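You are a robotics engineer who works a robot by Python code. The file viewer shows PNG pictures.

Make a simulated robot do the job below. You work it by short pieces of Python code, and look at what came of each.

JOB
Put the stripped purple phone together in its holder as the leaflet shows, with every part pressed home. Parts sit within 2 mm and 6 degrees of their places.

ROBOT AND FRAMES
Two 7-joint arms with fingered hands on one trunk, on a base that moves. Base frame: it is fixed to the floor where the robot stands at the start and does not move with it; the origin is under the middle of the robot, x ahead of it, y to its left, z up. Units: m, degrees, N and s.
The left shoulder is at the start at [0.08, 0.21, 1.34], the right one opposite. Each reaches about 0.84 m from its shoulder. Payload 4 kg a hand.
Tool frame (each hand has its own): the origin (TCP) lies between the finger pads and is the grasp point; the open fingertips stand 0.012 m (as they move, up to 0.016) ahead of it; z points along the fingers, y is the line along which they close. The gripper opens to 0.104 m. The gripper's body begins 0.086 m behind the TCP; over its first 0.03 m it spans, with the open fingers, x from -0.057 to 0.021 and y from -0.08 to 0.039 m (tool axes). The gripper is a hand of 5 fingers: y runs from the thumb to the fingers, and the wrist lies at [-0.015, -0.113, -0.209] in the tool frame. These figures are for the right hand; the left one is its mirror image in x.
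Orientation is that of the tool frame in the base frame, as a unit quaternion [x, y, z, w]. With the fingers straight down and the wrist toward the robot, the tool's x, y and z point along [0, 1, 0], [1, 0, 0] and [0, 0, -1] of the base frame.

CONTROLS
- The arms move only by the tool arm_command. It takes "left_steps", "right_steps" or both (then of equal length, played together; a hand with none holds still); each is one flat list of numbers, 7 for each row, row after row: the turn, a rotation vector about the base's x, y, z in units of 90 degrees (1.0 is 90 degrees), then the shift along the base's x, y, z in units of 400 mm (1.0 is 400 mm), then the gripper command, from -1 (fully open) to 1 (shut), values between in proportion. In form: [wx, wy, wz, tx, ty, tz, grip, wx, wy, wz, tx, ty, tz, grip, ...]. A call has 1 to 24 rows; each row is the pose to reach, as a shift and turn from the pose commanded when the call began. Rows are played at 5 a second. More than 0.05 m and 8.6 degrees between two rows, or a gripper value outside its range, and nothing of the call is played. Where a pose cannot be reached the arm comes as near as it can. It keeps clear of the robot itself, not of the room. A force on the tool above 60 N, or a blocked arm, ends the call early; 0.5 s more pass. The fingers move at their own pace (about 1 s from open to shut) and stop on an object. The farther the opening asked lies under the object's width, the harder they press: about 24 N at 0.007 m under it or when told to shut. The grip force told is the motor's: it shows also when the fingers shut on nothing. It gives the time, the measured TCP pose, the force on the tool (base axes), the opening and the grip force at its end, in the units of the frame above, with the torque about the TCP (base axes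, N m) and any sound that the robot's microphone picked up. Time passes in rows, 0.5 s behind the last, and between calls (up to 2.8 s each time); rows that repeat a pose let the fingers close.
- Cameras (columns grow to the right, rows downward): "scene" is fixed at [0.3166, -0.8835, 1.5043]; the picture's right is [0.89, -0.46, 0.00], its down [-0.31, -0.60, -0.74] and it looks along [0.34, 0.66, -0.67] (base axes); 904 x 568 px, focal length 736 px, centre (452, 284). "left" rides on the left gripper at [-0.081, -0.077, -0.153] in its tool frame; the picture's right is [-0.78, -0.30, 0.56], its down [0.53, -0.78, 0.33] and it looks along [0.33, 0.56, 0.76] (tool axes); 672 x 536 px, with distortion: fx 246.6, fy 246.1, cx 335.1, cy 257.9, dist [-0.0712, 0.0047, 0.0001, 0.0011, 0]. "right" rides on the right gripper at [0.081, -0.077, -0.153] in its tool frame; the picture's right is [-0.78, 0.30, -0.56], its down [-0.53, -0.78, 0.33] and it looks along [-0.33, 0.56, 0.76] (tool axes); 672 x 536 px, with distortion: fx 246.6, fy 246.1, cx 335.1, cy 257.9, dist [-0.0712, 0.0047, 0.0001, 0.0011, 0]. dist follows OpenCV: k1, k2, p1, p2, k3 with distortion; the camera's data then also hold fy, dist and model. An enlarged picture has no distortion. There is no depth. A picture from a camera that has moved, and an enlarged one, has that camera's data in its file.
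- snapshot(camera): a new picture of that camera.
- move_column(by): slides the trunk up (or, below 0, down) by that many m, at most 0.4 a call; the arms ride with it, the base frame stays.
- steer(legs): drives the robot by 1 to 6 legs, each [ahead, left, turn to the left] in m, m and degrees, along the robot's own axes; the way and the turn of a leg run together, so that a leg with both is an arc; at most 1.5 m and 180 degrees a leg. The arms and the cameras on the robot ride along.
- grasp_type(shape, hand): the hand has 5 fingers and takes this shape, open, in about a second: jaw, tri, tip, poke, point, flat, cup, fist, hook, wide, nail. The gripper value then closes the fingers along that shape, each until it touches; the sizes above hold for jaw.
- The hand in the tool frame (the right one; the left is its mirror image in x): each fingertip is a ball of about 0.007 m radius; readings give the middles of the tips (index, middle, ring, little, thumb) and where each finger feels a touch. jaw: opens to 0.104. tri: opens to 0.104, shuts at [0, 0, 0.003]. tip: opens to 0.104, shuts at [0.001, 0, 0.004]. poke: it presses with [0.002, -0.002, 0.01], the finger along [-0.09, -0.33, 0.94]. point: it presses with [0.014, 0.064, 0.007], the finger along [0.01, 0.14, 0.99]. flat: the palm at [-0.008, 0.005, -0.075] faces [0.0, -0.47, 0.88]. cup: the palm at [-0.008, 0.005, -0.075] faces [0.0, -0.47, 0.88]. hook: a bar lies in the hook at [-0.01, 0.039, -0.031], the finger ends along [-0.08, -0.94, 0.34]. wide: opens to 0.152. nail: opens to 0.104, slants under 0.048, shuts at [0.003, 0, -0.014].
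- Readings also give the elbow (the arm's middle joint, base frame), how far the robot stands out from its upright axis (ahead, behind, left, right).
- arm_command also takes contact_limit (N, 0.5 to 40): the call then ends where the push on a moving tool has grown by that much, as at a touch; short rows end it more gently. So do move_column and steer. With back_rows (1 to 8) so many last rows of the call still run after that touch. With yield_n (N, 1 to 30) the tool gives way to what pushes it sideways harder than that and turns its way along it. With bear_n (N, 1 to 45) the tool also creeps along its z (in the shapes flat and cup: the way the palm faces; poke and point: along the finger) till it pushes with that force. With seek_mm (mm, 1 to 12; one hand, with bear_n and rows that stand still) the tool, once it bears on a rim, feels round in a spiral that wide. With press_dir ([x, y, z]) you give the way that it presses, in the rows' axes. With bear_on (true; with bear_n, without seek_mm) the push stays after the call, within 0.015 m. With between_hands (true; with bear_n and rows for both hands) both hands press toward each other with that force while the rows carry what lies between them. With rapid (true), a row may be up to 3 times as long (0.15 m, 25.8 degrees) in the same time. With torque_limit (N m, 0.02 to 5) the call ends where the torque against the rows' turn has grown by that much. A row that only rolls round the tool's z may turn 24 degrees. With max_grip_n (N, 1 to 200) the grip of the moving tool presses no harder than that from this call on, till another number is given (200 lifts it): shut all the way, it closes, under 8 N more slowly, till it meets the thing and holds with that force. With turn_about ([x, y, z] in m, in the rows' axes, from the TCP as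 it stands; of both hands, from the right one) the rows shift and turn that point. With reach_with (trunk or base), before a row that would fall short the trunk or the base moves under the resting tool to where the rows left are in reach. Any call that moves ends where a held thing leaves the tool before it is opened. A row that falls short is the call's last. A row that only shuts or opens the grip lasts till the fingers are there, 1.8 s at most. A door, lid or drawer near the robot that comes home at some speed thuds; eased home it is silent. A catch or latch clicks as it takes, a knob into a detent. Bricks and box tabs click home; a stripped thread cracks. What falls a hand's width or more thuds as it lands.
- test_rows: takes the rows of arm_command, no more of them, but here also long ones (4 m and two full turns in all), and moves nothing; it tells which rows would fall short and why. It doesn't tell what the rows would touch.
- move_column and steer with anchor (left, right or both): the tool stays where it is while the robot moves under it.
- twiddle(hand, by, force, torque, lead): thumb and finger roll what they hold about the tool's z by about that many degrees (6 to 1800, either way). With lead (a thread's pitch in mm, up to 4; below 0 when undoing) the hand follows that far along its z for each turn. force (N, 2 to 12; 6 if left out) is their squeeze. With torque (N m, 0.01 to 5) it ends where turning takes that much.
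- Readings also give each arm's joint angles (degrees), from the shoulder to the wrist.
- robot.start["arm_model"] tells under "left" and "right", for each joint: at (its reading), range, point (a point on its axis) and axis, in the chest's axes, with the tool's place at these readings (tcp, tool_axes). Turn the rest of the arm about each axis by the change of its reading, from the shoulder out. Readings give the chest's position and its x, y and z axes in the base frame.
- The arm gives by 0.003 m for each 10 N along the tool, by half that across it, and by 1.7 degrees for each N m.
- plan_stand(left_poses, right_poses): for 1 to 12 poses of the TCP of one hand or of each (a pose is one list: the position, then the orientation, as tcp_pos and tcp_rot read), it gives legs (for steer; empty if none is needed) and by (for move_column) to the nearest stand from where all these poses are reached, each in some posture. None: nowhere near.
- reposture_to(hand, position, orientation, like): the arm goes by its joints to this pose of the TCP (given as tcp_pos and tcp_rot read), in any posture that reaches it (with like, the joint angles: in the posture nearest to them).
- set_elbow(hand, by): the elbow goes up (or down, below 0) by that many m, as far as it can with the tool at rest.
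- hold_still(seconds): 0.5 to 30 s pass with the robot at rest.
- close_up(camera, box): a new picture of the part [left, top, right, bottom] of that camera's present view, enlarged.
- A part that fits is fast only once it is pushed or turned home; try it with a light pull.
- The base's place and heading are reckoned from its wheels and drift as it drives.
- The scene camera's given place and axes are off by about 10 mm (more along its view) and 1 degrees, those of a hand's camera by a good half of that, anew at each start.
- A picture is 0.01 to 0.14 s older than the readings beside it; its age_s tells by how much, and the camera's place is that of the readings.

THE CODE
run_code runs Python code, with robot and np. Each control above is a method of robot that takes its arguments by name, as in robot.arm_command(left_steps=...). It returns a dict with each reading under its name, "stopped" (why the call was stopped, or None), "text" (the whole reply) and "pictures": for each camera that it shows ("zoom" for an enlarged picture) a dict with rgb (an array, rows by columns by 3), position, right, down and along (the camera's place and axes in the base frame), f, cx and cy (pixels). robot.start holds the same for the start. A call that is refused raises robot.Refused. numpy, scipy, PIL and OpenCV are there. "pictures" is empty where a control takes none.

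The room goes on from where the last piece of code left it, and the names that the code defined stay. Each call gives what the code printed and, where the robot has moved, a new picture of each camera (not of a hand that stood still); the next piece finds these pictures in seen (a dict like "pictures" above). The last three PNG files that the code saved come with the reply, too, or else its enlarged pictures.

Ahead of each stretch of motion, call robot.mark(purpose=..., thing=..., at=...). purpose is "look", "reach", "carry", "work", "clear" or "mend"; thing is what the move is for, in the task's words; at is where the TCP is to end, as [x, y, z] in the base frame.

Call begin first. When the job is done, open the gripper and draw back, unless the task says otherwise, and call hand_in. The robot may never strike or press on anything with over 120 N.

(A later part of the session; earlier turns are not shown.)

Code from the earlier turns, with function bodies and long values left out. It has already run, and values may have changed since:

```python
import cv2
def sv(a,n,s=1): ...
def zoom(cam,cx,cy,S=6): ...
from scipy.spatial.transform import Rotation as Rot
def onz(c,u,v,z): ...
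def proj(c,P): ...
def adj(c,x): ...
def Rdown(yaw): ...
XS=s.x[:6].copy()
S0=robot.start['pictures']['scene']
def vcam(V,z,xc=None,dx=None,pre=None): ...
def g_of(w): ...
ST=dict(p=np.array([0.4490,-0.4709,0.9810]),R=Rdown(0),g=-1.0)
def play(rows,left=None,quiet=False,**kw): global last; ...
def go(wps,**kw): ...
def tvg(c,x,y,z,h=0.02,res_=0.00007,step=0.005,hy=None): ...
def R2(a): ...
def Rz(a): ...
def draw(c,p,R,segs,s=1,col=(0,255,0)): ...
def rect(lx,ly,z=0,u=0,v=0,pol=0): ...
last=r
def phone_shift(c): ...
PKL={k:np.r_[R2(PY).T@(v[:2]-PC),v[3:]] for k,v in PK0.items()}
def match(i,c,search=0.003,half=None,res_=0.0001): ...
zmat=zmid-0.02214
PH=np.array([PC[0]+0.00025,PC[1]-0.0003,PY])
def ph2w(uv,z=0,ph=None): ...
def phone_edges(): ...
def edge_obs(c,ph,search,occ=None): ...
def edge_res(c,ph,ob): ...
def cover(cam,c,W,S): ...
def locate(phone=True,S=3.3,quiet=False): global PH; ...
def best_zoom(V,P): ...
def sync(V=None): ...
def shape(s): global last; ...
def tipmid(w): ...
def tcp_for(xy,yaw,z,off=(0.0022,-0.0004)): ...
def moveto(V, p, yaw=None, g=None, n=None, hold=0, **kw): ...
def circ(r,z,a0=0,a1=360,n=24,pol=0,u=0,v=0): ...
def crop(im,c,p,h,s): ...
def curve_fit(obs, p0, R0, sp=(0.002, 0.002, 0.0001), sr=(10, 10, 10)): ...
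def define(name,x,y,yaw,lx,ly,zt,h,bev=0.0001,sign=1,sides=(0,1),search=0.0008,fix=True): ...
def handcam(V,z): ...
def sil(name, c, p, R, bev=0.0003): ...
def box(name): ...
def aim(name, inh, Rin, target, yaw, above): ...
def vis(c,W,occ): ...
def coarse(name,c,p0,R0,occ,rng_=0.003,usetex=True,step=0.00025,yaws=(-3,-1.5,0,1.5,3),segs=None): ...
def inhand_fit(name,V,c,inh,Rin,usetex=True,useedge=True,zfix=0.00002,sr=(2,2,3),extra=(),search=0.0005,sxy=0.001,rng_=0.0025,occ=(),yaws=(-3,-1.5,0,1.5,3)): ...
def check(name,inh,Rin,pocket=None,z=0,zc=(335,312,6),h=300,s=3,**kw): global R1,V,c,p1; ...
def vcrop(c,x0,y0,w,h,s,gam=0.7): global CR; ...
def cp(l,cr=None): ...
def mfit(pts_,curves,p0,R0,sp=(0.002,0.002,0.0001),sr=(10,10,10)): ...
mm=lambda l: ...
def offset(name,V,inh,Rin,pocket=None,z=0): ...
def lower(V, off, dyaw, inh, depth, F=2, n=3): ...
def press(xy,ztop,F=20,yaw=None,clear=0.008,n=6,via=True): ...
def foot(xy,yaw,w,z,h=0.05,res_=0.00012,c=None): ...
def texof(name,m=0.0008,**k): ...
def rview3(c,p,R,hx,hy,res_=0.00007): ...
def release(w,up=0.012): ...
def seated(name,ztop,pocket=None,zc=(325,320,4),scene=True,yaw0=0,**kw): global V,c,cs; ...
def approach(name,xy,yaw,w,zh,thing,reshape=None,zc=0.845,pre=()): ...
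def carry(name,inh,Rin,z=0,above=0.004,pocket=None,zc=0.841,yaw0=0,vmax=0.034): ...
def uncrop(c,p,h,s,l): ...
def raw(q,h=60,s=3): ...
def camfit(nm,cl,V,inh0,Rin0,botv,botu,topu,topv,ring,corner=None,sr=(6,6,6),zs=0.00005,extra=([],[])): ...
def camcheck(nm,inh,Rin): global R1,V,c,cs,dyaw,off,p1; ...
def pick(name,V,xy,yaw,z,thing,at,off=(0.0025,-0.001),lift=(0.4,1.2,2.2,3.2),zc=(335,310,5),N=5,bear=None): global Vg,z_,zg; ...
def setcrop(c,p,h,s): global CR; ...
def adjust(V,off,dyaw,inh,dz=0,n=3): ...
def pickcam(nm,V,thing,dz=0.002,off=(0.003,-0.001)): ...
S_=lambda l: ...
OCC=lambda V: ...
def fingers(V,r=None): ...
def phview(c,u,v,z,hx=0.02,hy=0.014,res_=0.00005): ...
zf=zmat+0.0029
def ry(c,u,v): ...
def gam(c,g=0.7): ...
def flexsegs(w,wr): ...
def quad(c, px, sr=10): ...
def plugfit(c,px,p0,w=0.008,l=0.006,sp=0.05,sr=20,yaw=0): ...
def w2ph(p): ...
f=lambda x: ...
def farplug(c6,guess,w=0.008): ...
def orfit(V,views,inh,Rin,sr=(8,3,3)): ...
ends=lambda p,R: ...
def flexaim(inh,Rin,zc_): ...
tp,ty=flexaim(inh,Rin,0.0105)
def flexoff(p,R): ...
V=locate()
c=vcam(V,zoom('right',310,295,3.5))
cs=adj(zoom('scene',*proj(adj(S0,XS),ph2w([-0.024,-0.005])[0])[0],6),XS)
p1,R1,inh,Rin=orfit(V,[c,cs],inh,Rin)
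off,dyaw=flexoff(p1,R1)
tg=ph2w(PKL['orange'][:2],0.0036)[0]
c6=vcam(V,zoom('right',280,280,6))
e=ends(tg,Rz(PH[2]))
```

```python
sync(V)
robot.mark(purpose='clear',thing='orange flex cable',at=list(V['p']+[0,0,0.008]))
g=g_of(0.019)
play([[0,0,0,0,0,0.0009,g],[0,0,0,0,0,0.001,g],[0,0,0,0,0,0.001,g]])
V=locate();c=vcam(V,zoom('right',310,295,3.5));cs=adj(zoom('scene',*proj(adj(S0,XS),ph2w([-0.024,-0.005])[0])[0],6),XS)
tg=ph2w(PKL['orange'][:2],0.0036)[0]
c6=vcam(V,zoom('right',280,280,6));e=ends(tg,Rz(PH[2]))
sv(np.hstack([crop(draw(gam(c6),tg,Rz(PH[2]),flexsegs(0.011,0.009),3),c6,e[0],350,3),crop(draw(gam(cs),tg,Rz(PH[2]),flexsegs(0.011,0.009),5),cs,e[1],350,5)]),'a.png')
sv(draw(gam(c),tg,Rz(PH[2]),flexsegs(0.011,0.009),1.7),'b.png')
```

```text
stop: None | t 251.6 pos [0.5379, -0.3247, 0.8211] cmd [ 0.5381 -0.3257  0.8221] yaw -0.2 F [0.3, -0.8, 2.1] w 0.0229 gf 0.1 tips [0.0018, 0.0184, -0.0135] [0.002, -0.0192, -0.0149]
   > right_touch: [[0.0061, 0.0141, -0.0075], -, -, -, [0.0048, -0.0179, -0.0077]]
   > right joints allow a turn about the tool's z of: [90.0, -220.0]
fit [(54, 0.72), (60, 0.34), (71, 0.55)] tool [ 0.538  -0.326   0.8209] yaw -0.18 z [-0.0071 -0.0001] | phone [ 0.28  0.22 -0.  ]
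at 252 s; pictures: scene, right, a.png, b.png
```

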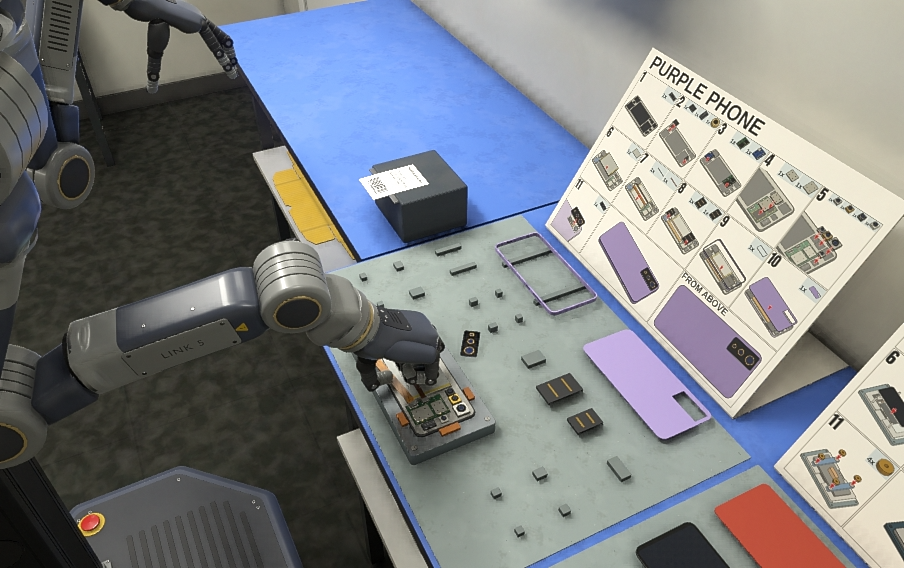

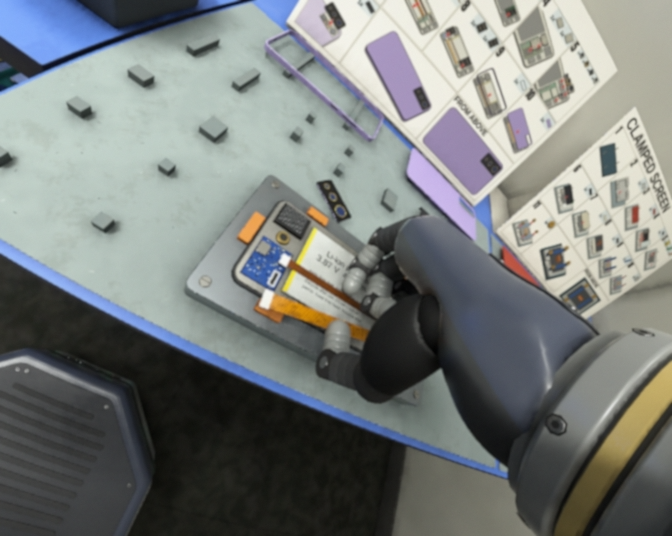

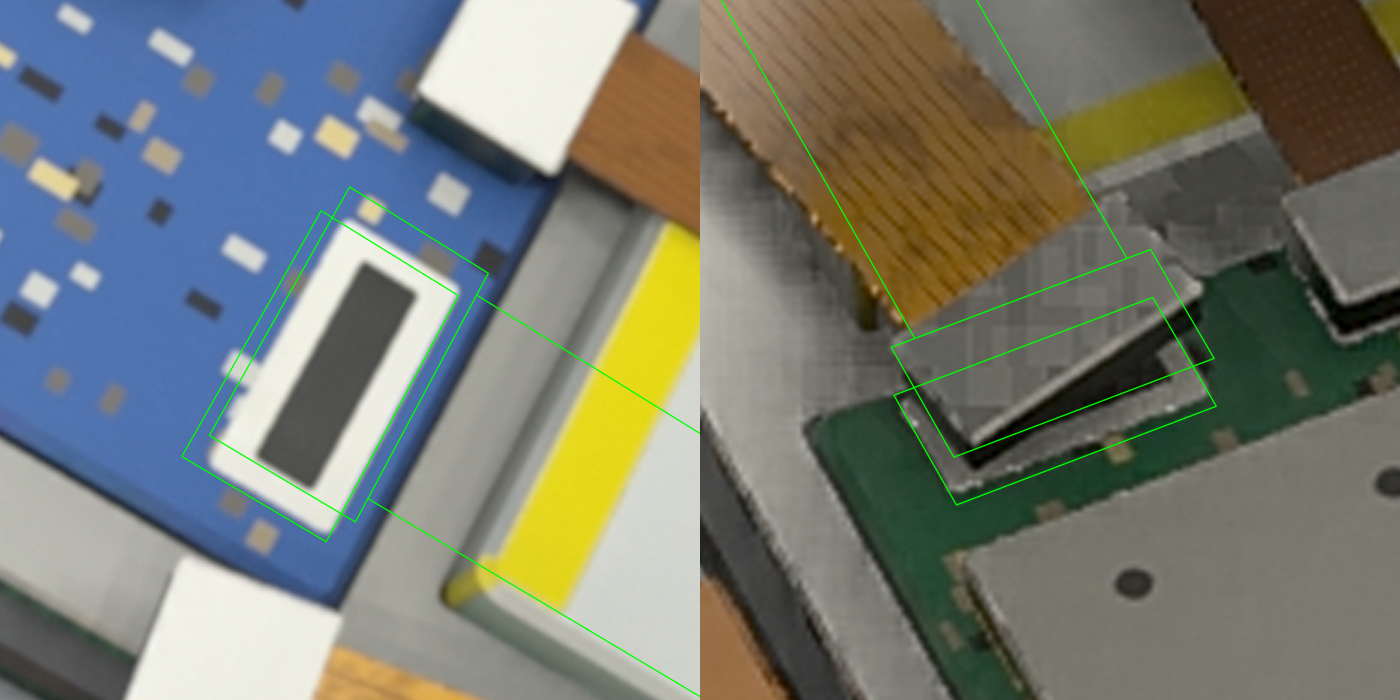

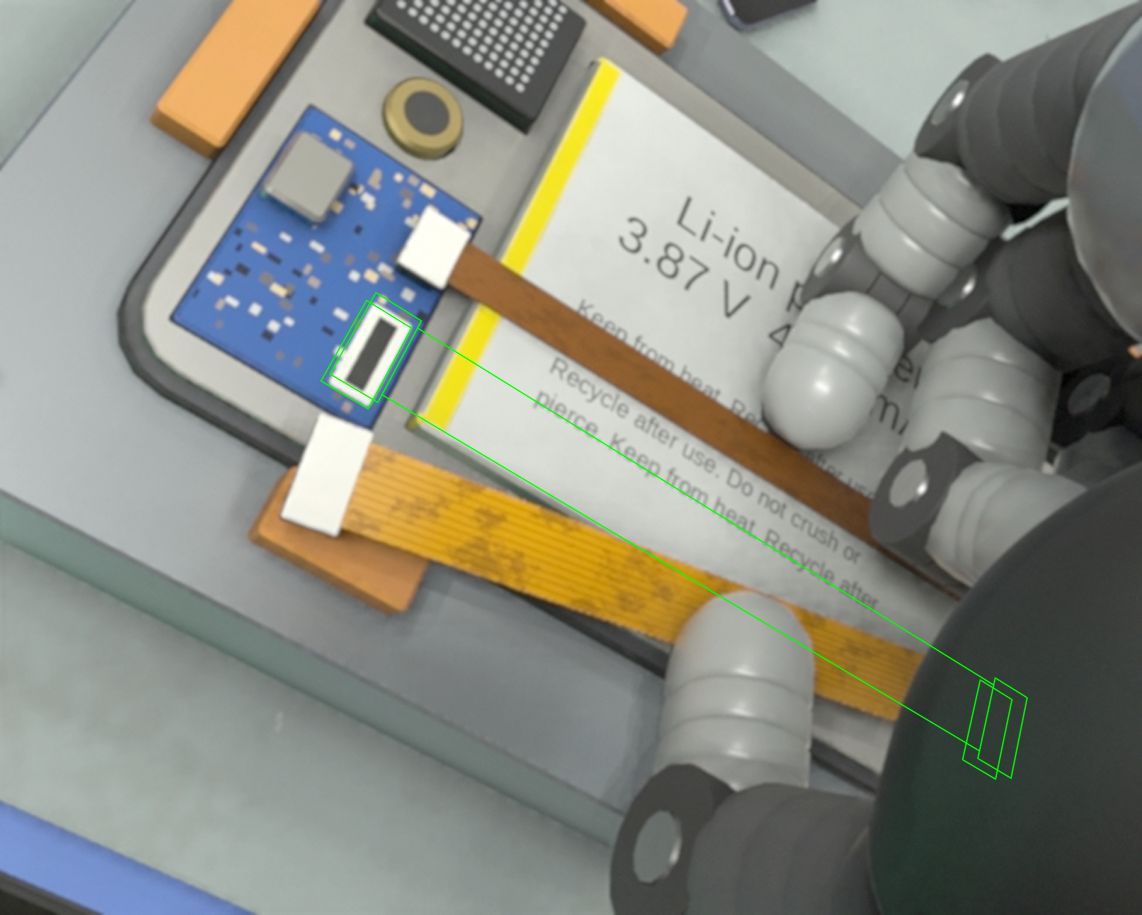

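```python
cb=adj(zoom('scene',*proj(adj(S0,XS),[0.69,-0.262,0.805])[0],6),XS)
sv(tvg(cb,0.69,-0.262,zmat+0.0071,h=0.06,res_=0.00012,step=0.01,hy=0.075),'a.png')
cs=adj(zoom('scene',*proj(adj(S0,XS),ph2w([-0.03,0.005])[0])[0],6),XS)
sv(cv2.resize(gam(cs)['rgb'][60:460,200:700],None,fx=2.5,fy=2.5,interpolation=cv2.INTER_CUBIC),'b.png')
```

```text
at 252 s; pictures: a.png, b.png
```

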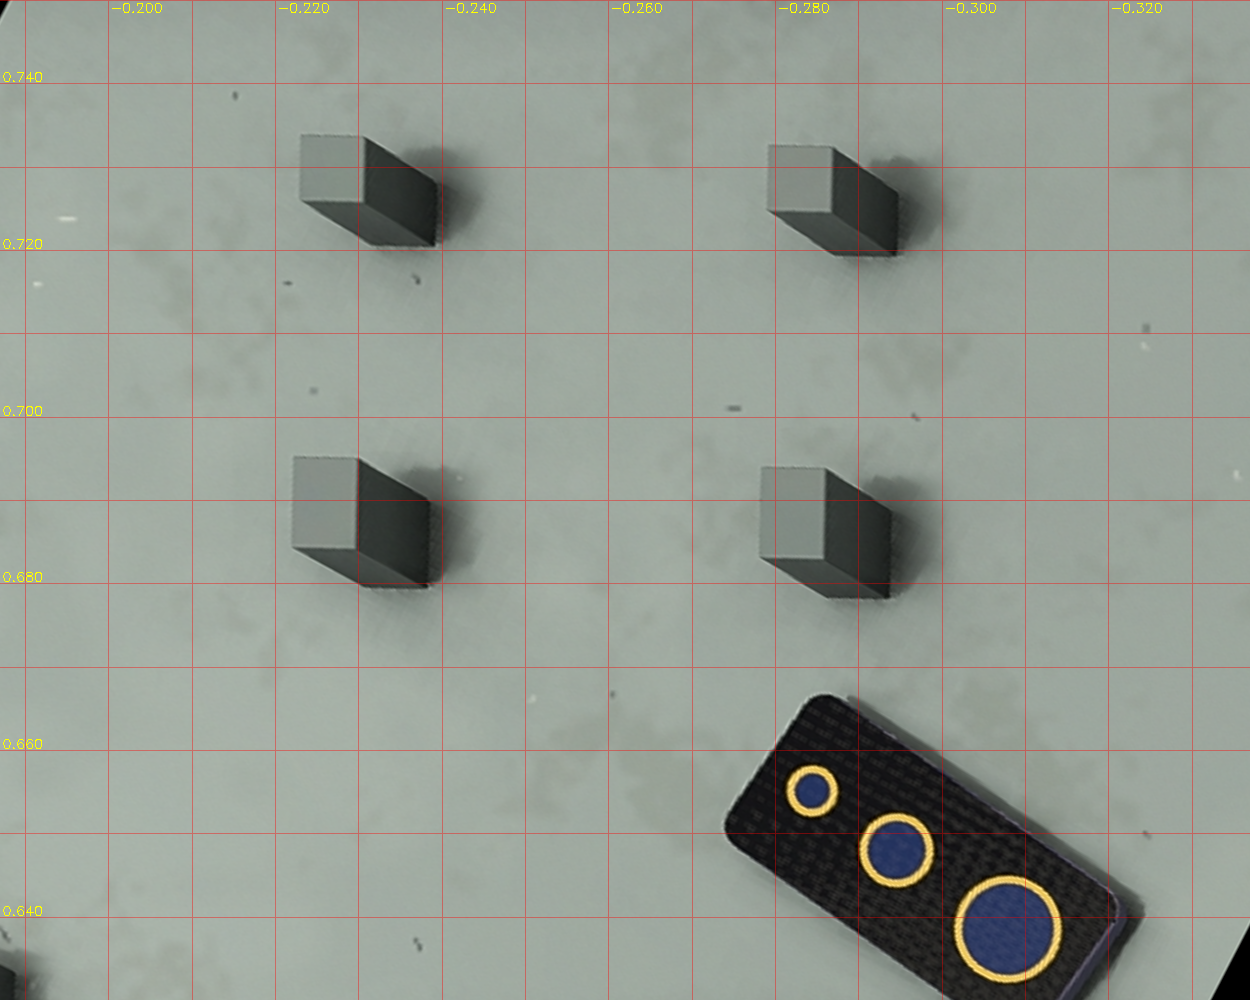

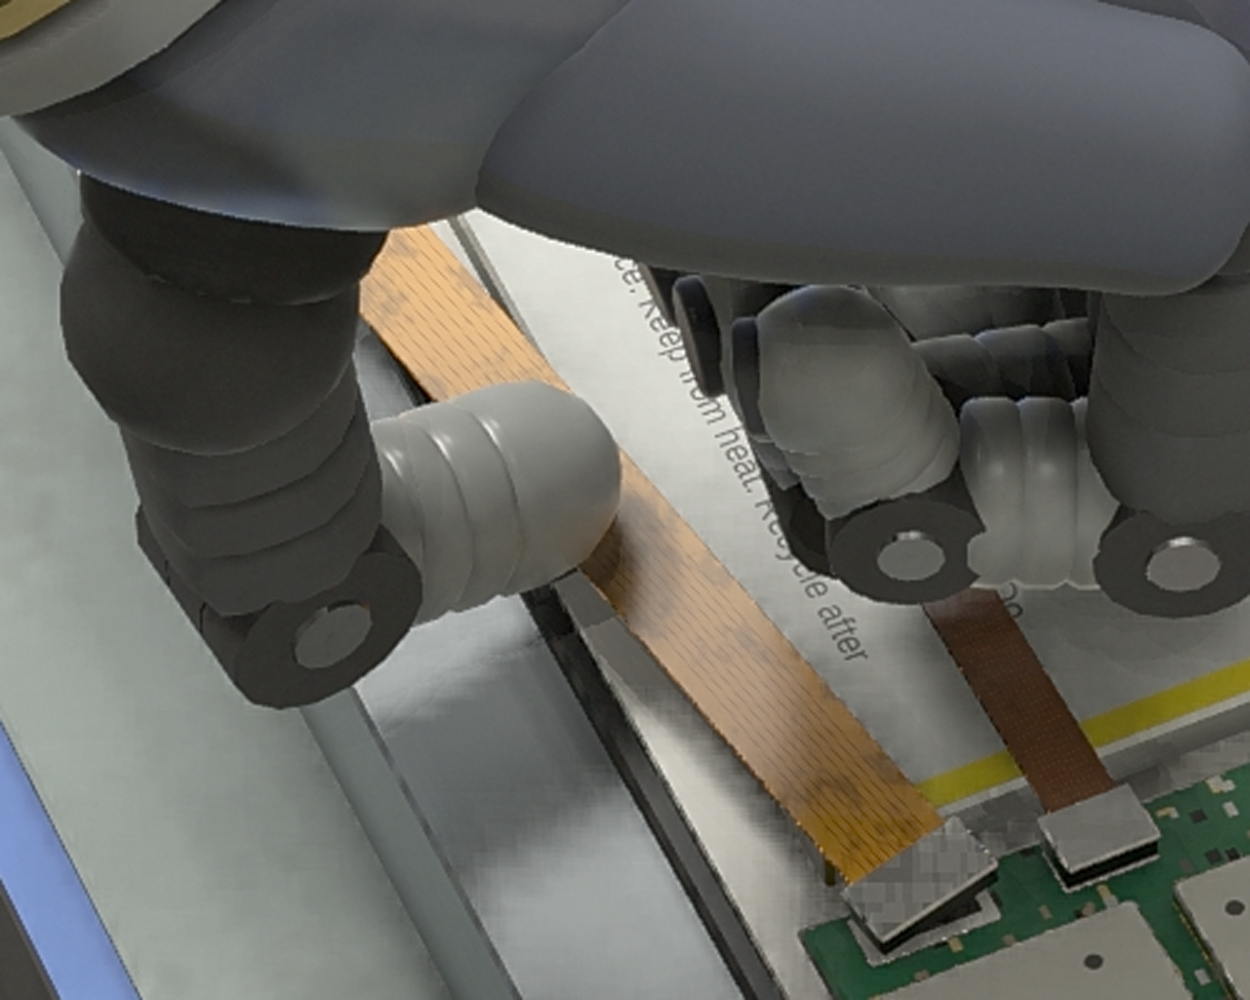

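```python
sync(V)
robot.mark(purpose='mend',thing='orange flex cable',at=[0.7065,-0.260,0.7975])
g=g_of(0.002)
play([[0,0,0,0,0,0.0022,ST['g']],[0,0,0,0,0,0.0025,g],[0,0,0,0,0,0.0025,g],[0,0,0,0,0,0.0025,g],[0,0,0,0,0,0.008,g],[0,0,0,0,0,0.016,g]],max_grip_n=2)
V=locate();c=vcam(V,zoom('right',310,295,3.5));cs=adj(zoom('scene',*proj(adj(S0,XS),ph2w([-0.024,-0.005],0.015)[0])[0],6),XS)
p1=V['p']+V['R'].apply(inh);R1=V['R']*Rin
sv(draw(gam(c),p1,R1,flexsegs(0.011,0.009),1.7),'a.png')
sv(draw(gam(cs),p1,R1,flexsegs(0.011,0.009),1.4),'b.png')
```

```text
stop: None | t 258.2 pos [0.5374, -0.3248, 0.8353] cmd [ 0.538  -0.326   0.8369] yaw -0.2 F [0.4, -0.1, 0.3] w 0.0164 gf 2.4 tips [0.002, 0.0153, -0.0143] [0.0029, -0.0142, -0.016]
   > right_touch: [-, -, -, -, [0.0034, -0.0133, -0.0087]]
   > right joints allow a turn about the tool's z of: [90.0, -220.0]
fit [(52, 1.22), (73, 0.71), (80, 0.55)] tool [ 0.5379 -0.3266  0.8351] yaw -0.16 z [-0.0084  0.0032] | phone [-0.04  0.18  0.04]
at 261 s; pictures: scene, right, a.png, b.png
```

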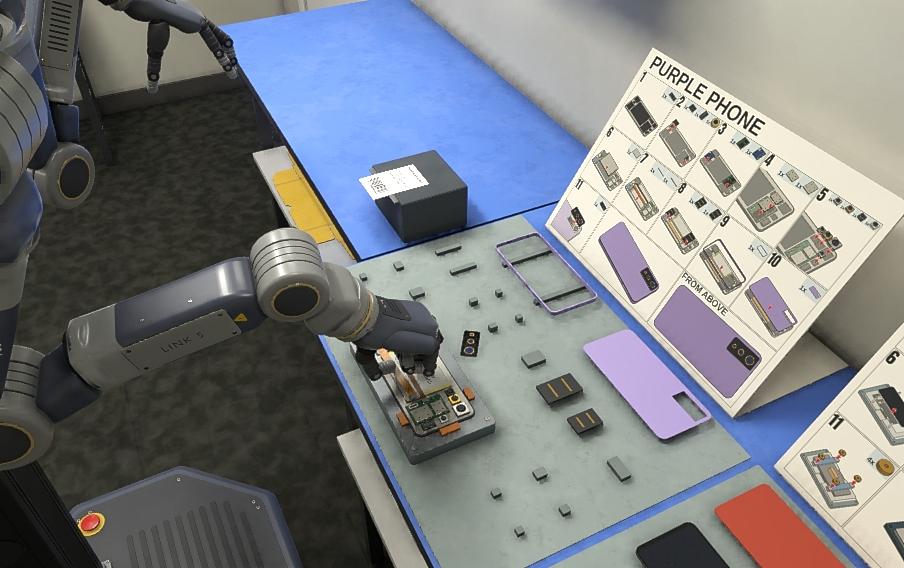

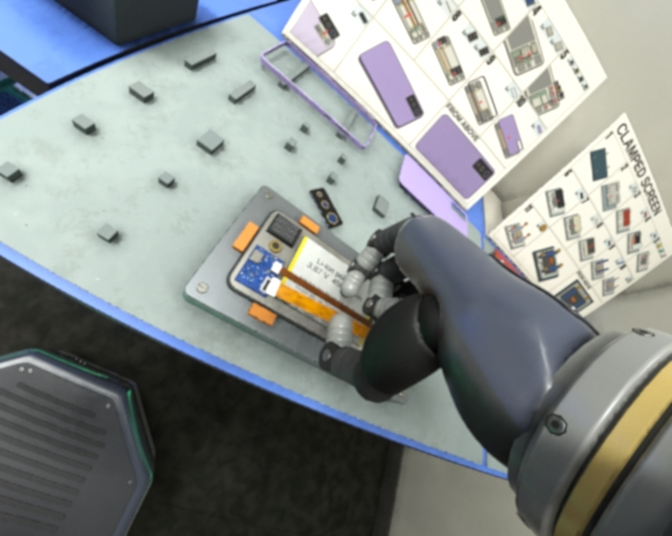

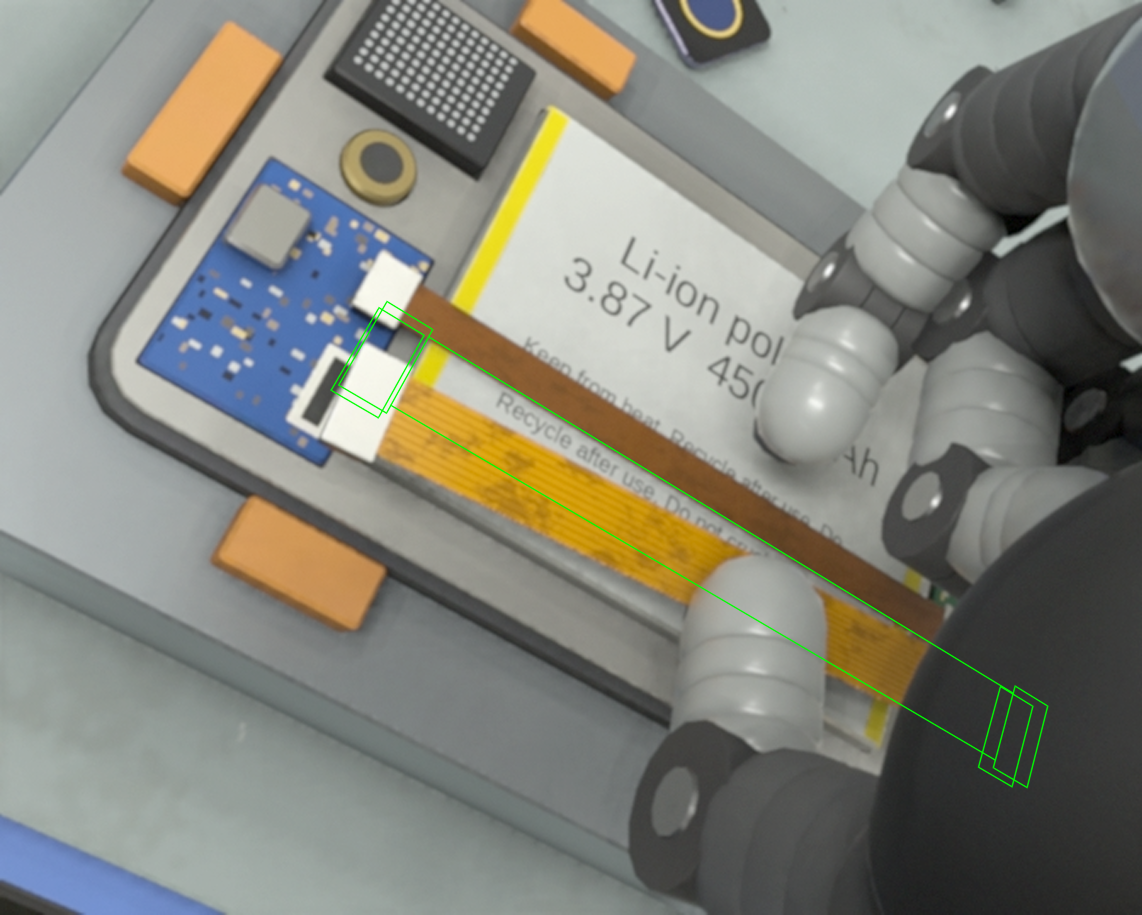

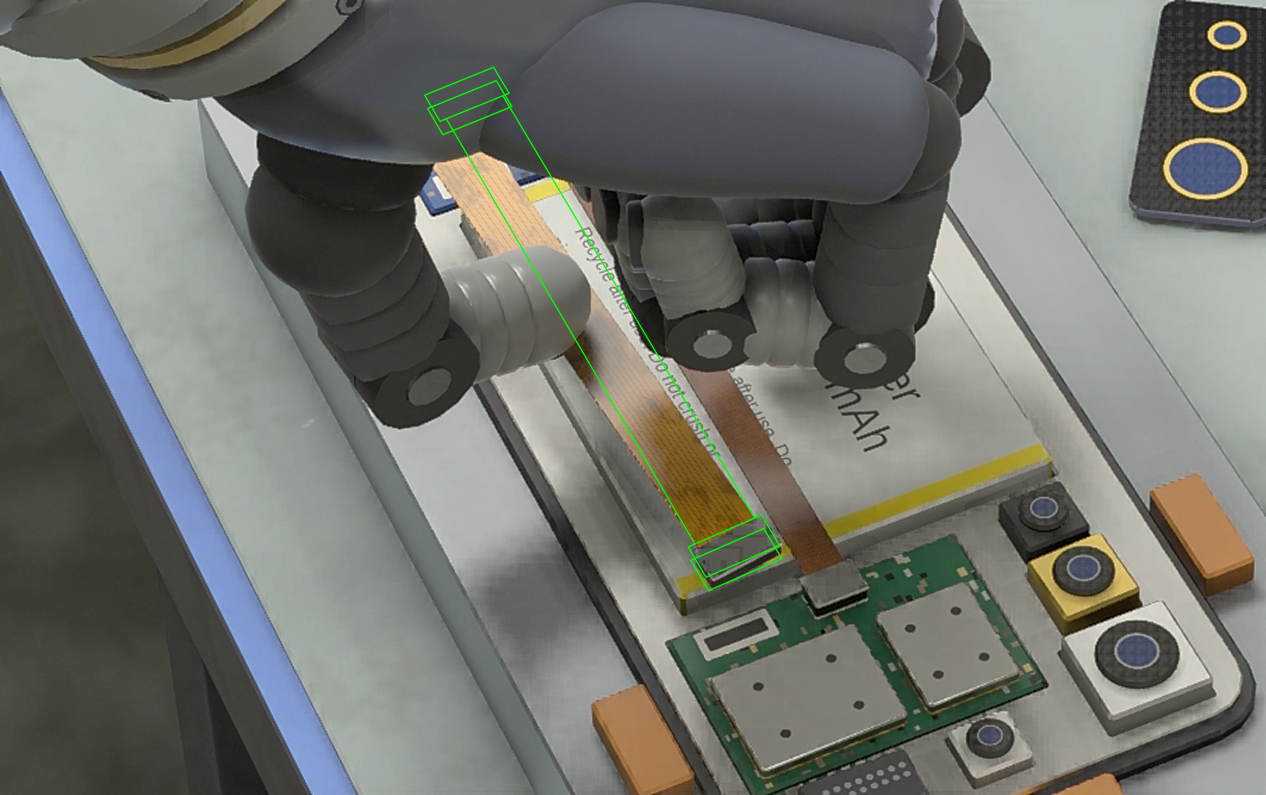

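```python
inh2=inh+[0,-0.005,0];Rin2=V['R'].inv()*Rz(4.5)*Rot.from_euler('y',-7,degrees=True)*V['R']*Rin
p1,R1,inh2,Rin2=orfit(V,[c,cs],inh2,Rin2);p1,R1,inh2,Rin2=orfit(V,[c,cs],inh2,Rin2);flexoff(p1,R1)
sv(draw(gam(c),p1,R1,flexsegs(0.011,0.009),1.7),'a.png')
d=(Rdown(0)*Rin2).apply([0,1,0]);ty=-1.2-np.degrees(np.arctan2(-d[0],d[1]))
tp=np.array([0.7035,-0.2565,zmat+0.010])-Rdown(ty).apply(inh2);print(tp,ty)
assert abs(ty+6)<4
sync(V)
go([(np.r_[0.57,-0.315,0.842],None,None),(np.r_[tp[:2]+[-0.02,-0.005],0.832],ty,None),(np.r_[tp[:2],0.82],None,None),(tp,None,None)],vmax=0.018)
V=locate();c=vcam(V,zoom('right',310,295,3.2));cs=adj(zoom('scene',*proj(adj(S0,XS),[0.7,-0.265,0.81])[0],6),XS)
p1=V['p']+V['R'].apply(inh2);R1=V['R']*Rin2;print(ends(p1,R1))
sv(draw(gam(c),p1,R1,flexsegs(0.011,0.009),1.7),'b.png')
sv(draw(gam(cs),p1,R1,flexsegs(0.011,0.009),1.4),'c.png')
```

```text
[(('tex', 0, 5217), 1.0), (('edge', 0, 123), 1.86), (('tex', 1, 4726), 1.23), (('edge', 1, 129), 1.69)]
in hand [  5.43 -11.05 -10.13] ypr [  3.95 -11.37   1.97] hand yaw -0.16
[(('tex', 0, 5225), 0.97), (('edge', 0, 128), 1.81), (('tex', 1, 4665), 1.13), (('edge', 1, 143), 1.81)]
in hand [  5.73 -11.41 -10.42] ypr [ 3.83 -9.09  2.98] hand yaw -0.16
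[[-33.97  56.39  22.91]
 [-25.53 -39.65  18.91]]
[ 0.7143 -0.2632  0.8022] -5.164492843527841
stop: None | t 266.1 pos [0.7134, -0.2606, 0.8035] cmd [ 0.7143 -0.2632  0.8022] yaw -4.8 F [0.2, 0.1, -0.6] w 0.0164 gf 2.0 tips [0.002, 0.0153, -0.0143] [0.0029, -0.0142, -0.016]
   > right_touch: [-, -, -, -, [0.0034, -0.0137, -0.0092]]
   > right joints allow a turn about the tool's z of: [110.0, -110.0]
fit [(34, 0.97), (16, 1.06), (128, 0.45)] tool [ 0.7135 -0.262   0.8038] yaw -4.82 z [-0.003  -0.0028] | phone [-0.01  0.27 -0.01]
[[ 0.7034 -0.207   0.8159]
 [ 0.702  -0.3035  0.8125]]
at 268 s; pictures: scene, right, a.png, b.png, c.png
```

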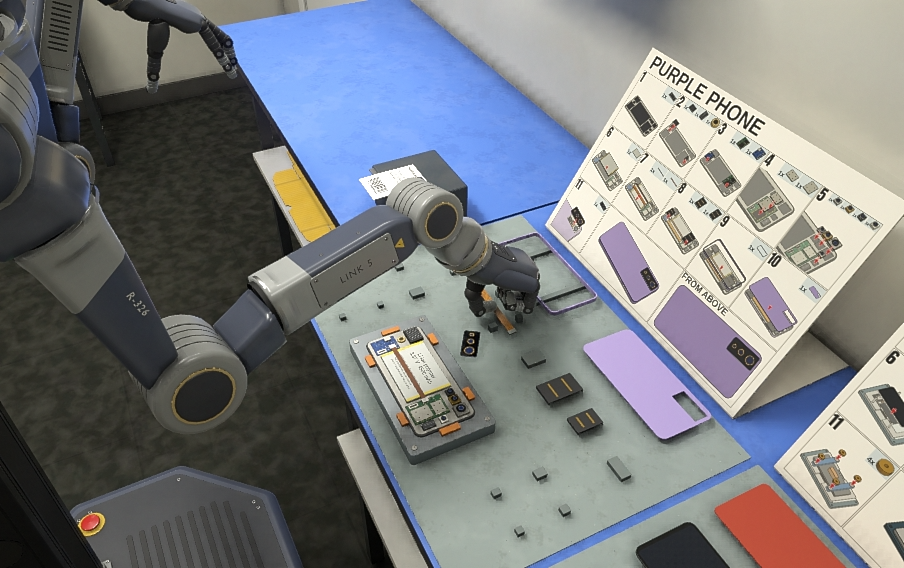

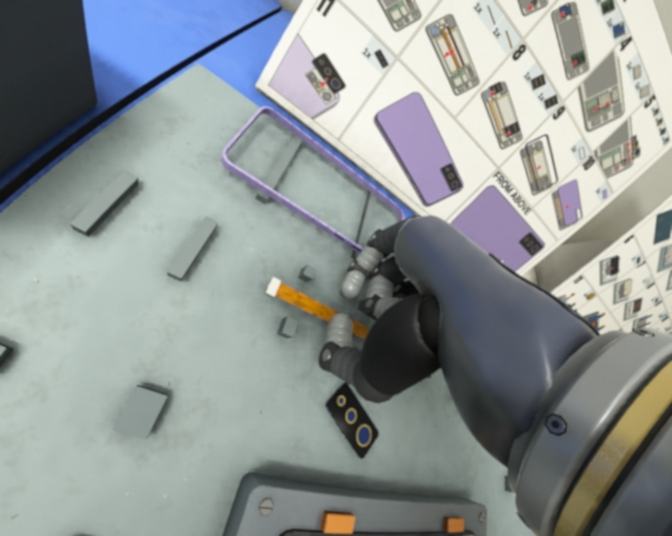

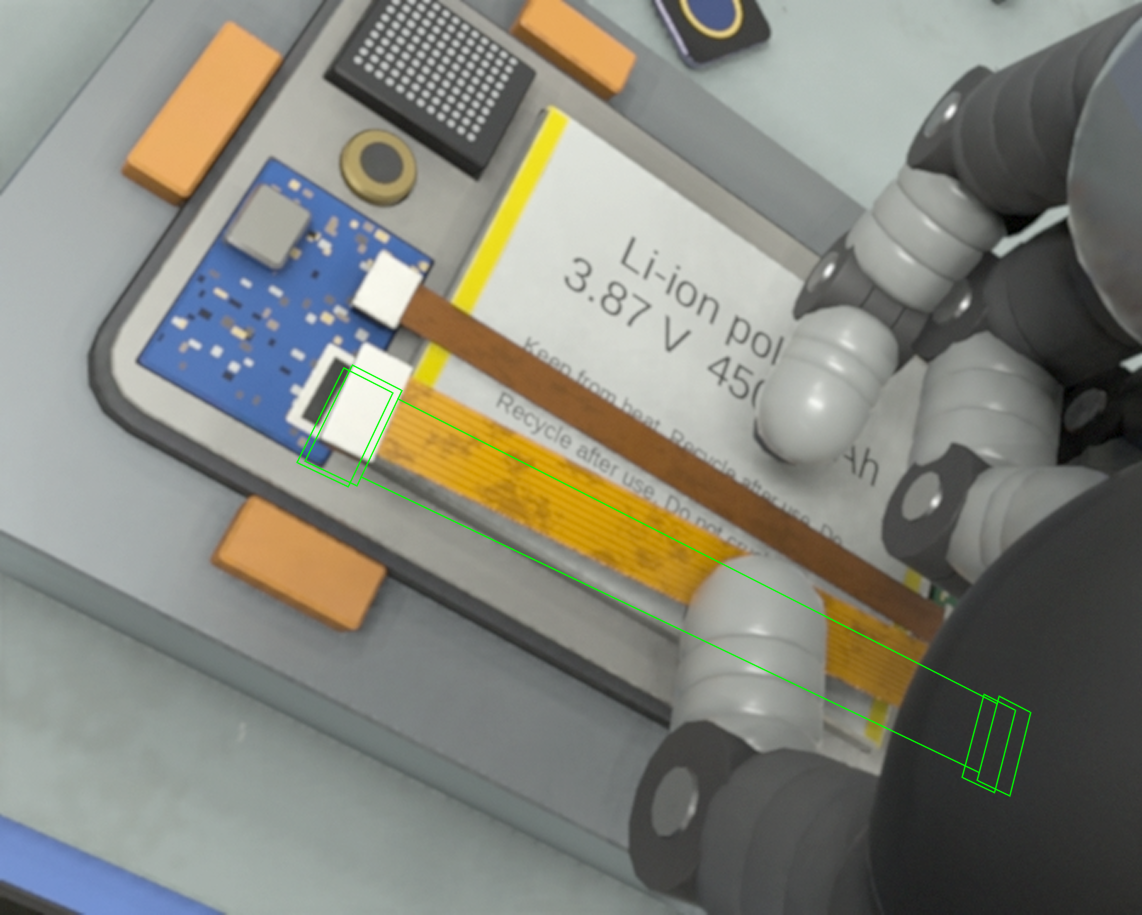

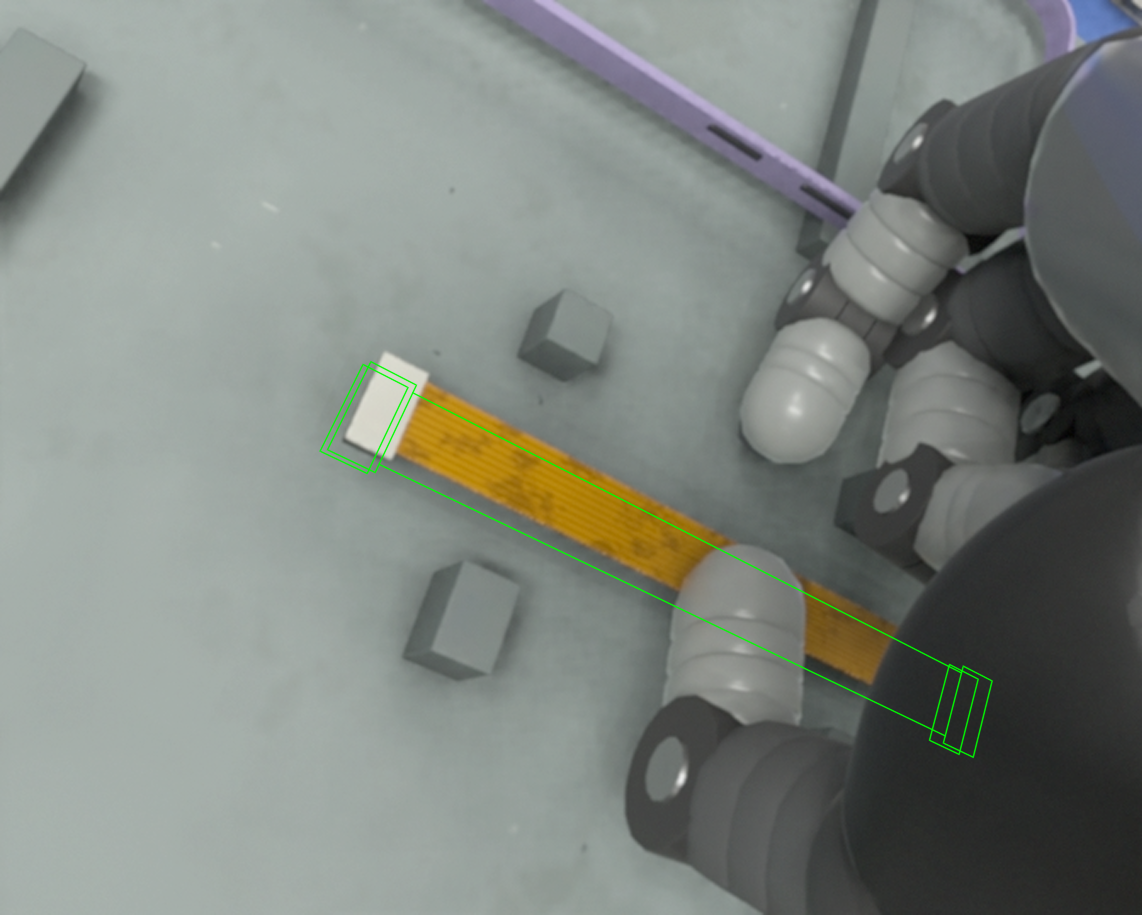

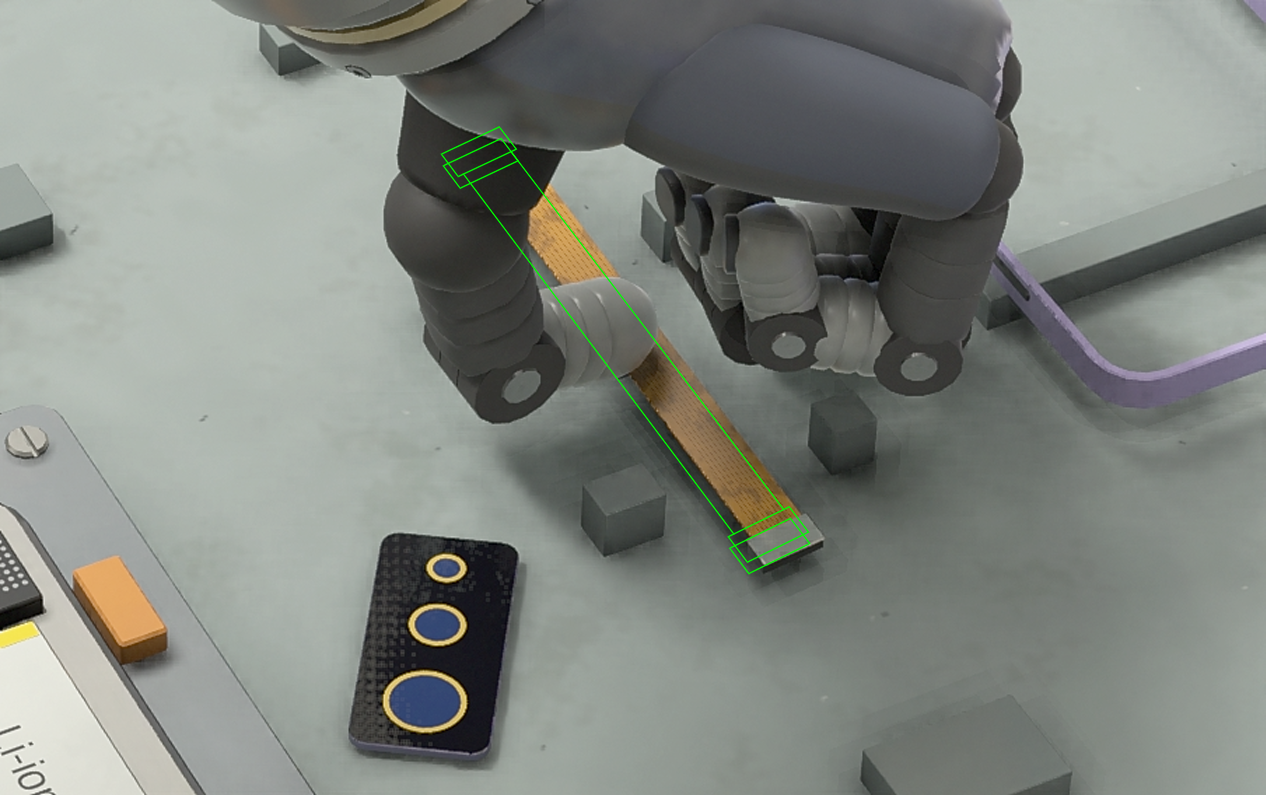

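```python
sync(V)
p0=V['p'].copy()
r=go([(np.r_[p0[:2]+[-0.003,0],0.7975],None,None),(np.r_[p0[:2]+[-0.0175,0.0004],0.7972],None,None)],vmax=0.004,contact_limit=10)
V=locate();c=vcam(V,zoom('right',310,295,3.2));cs=adj(zoom('scene',*proj(adj(S0,XS),[0.7,-0.265,0.81])[0],6),XS)
sv(cv2.resize(gam(c)['rgb'],None,fx=1.5,fy=1.5,interpolation=cv2.INTER_CUBIC),'b.png')
sv(cv2.resize(gam(cs)['rgb'],None,fx=1.4,fy=1.4,interpolation=cv2.INTER_CUBIC),'c.png')
```

```text
stop: None | t 272.0 pos [0.6974, -0.2593, 0.7969] cmd [ 0.696  -0.2616  0.7972] yaw -4.8 F [1.1, -0.3, -0.4] w 0.0093 gf 0.0 tips [0.0039, 0.0117, -0.0136] [0.0031, -0.0107, -0.0152]
   > right_touch: [[-0.0014, 0.0059, -0.0063], -, -, -, -]
   > right joints allow a turn about the tool's z of: [120.0, -120.0]
fit [(32, 1.14), (28, 0.31), (128, 0.47)] tool [ 0.6978 -0.2614  0.7989] yaw -4.72 z [-0.0053 -0.0002] | phone [-0.01  0.33  0.01]
at 272 s; pictures: scene, right, b.png, c.png
```

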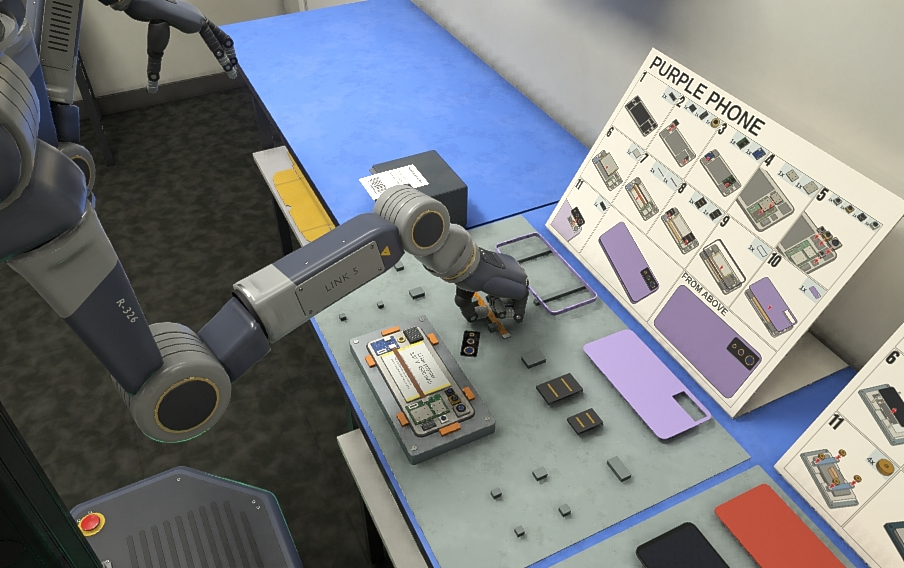

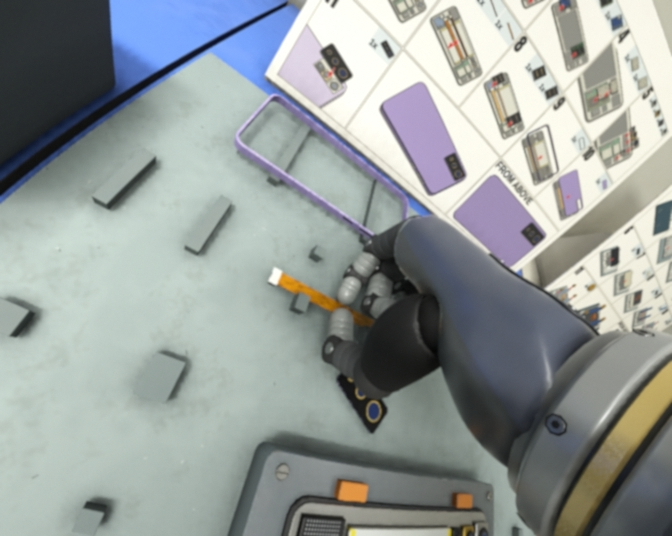

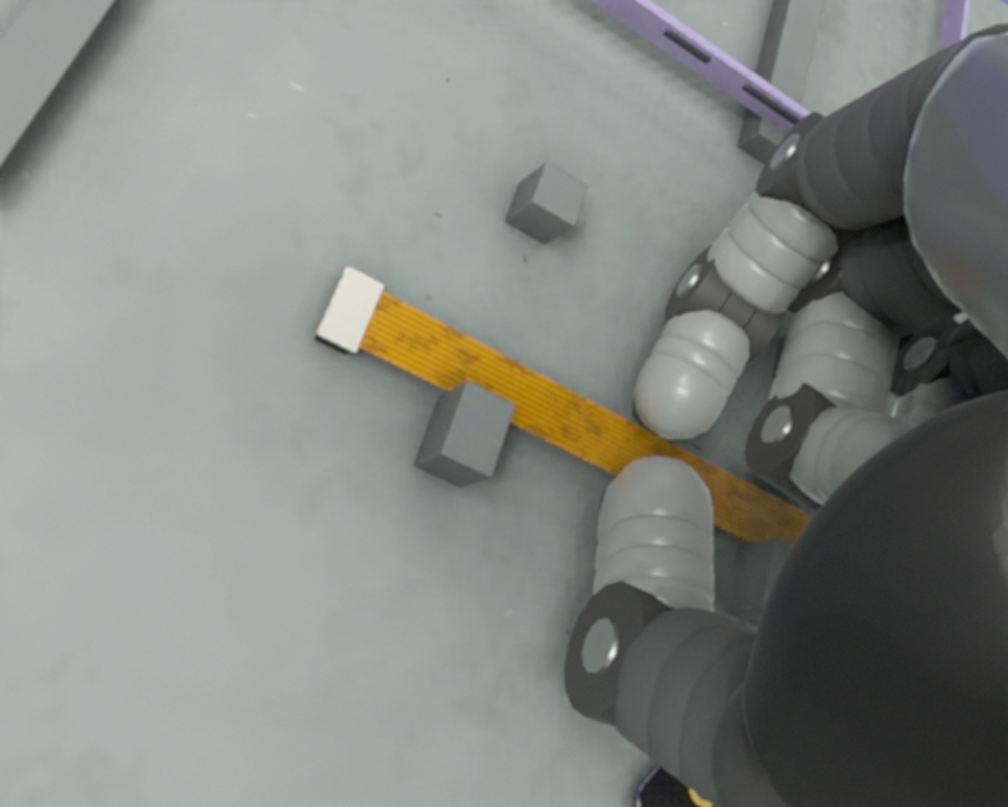

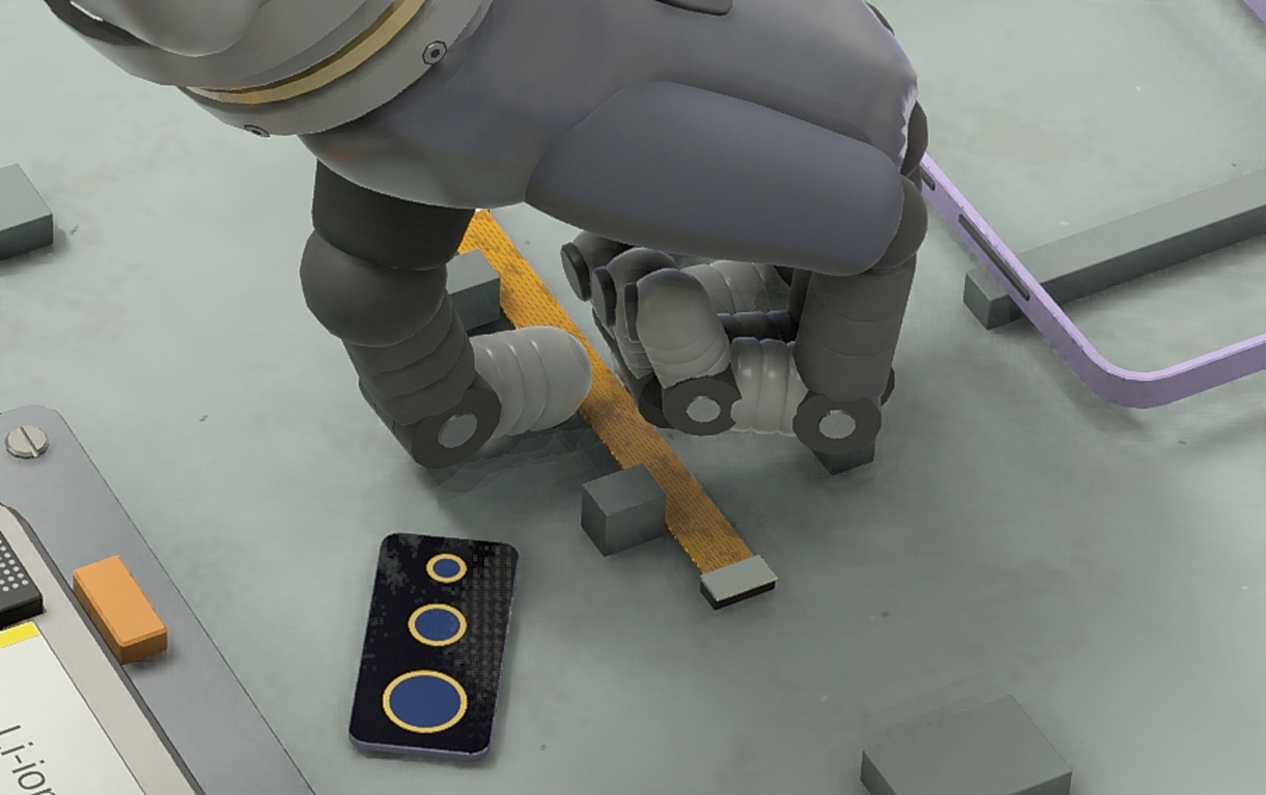

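```python
pg=onz(cs,(738+0.5)/1.4-0.5,(579+0.5)/1.4-0.5,zf);pw=onz(c,(351+0.5)/1.5-0.5,(309+0.5)/1.5-0.5,zf);print(pg,pw,np.linalg.norm(pg-pw))
yw=np.degrees(np.arctan2(-(pw-pg)[0],(pw-pg)[1]));print(yw)
sync(V);g=g_of(0.017)
OFP=(0.003,-0.0018)
tp=tcp_for(pg,yw,0.8015,OFP)
robot.mark(purpose='mend',thing='orange flex cable',at=list(tcp_for(pg,yw,0.796,OFP)))
play([[0,0,0,0,0,0,g],[0,0,0,0,0,0.001,g],[0,0,0,0,0,0.006,g]],quiet=True,max_grip_n=7)
go([(np.r_[ST['p'][:2],0.813],None,None),(np.r_[tp[:2],0.813],yw,g_of(0.012)),(tp,None,g_of(0.012))],vmax=0.012)
V=locate();c=vcam(V,zoom('right',290,285,3.2));cs=adj(zoom('scene',*proj(adj(S0,XS),[0.7,-0.29,0.81])[0],6),XS)
print(last['right_fingertips'])
sv(draw(gam(c),(pg+pw)/2,Rz(yw),flexsegs(0.011,0.009),1.7),'b.png')
sv(draw(gam(cs),(pg+pw)/2,Rz(yw),flexsegs(0.011,0.009),1.4),'c.png')
```

```text
[ 0.6966 -0.3041  0.8055] [ 0.6989 -0.2076  0.8055] 0.09651157978752045
-1.3315776713617313
stop: None | t 275.4 pos [0.6956, -0.3069, 0.7993] cmd [ 0.6984 -0.3071  0.8015] yaw -1.1 F [-0.3, 0.1, 0.7] w 0.0124 gf 0.2 tips [0.0037, 0.0139, -0.0126] [0.0034, -0.014, -0.0144]
   > right joints allow a turn about the tool's z of: [130.0, -120.0]
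fit [(36, 0.97), (63, 0.26), (128, 0.36)] tool [ 0.6967 -0.3082  0.7999] yaw -1.21 z [-0.0051  0.0016] | phone [-0.01  0.42  0.01]
[[0.0037, 0.0139, -0.0126], [-0.0088, -0.0043, -0.0477], [-0.0245, -0.0072, -0.0554], [-0.0357, -0.0077, -0.0609], [0.0034, -0.014, -0.0144]]
at 275 s; pictures: scene, right, b.png, c.png
```

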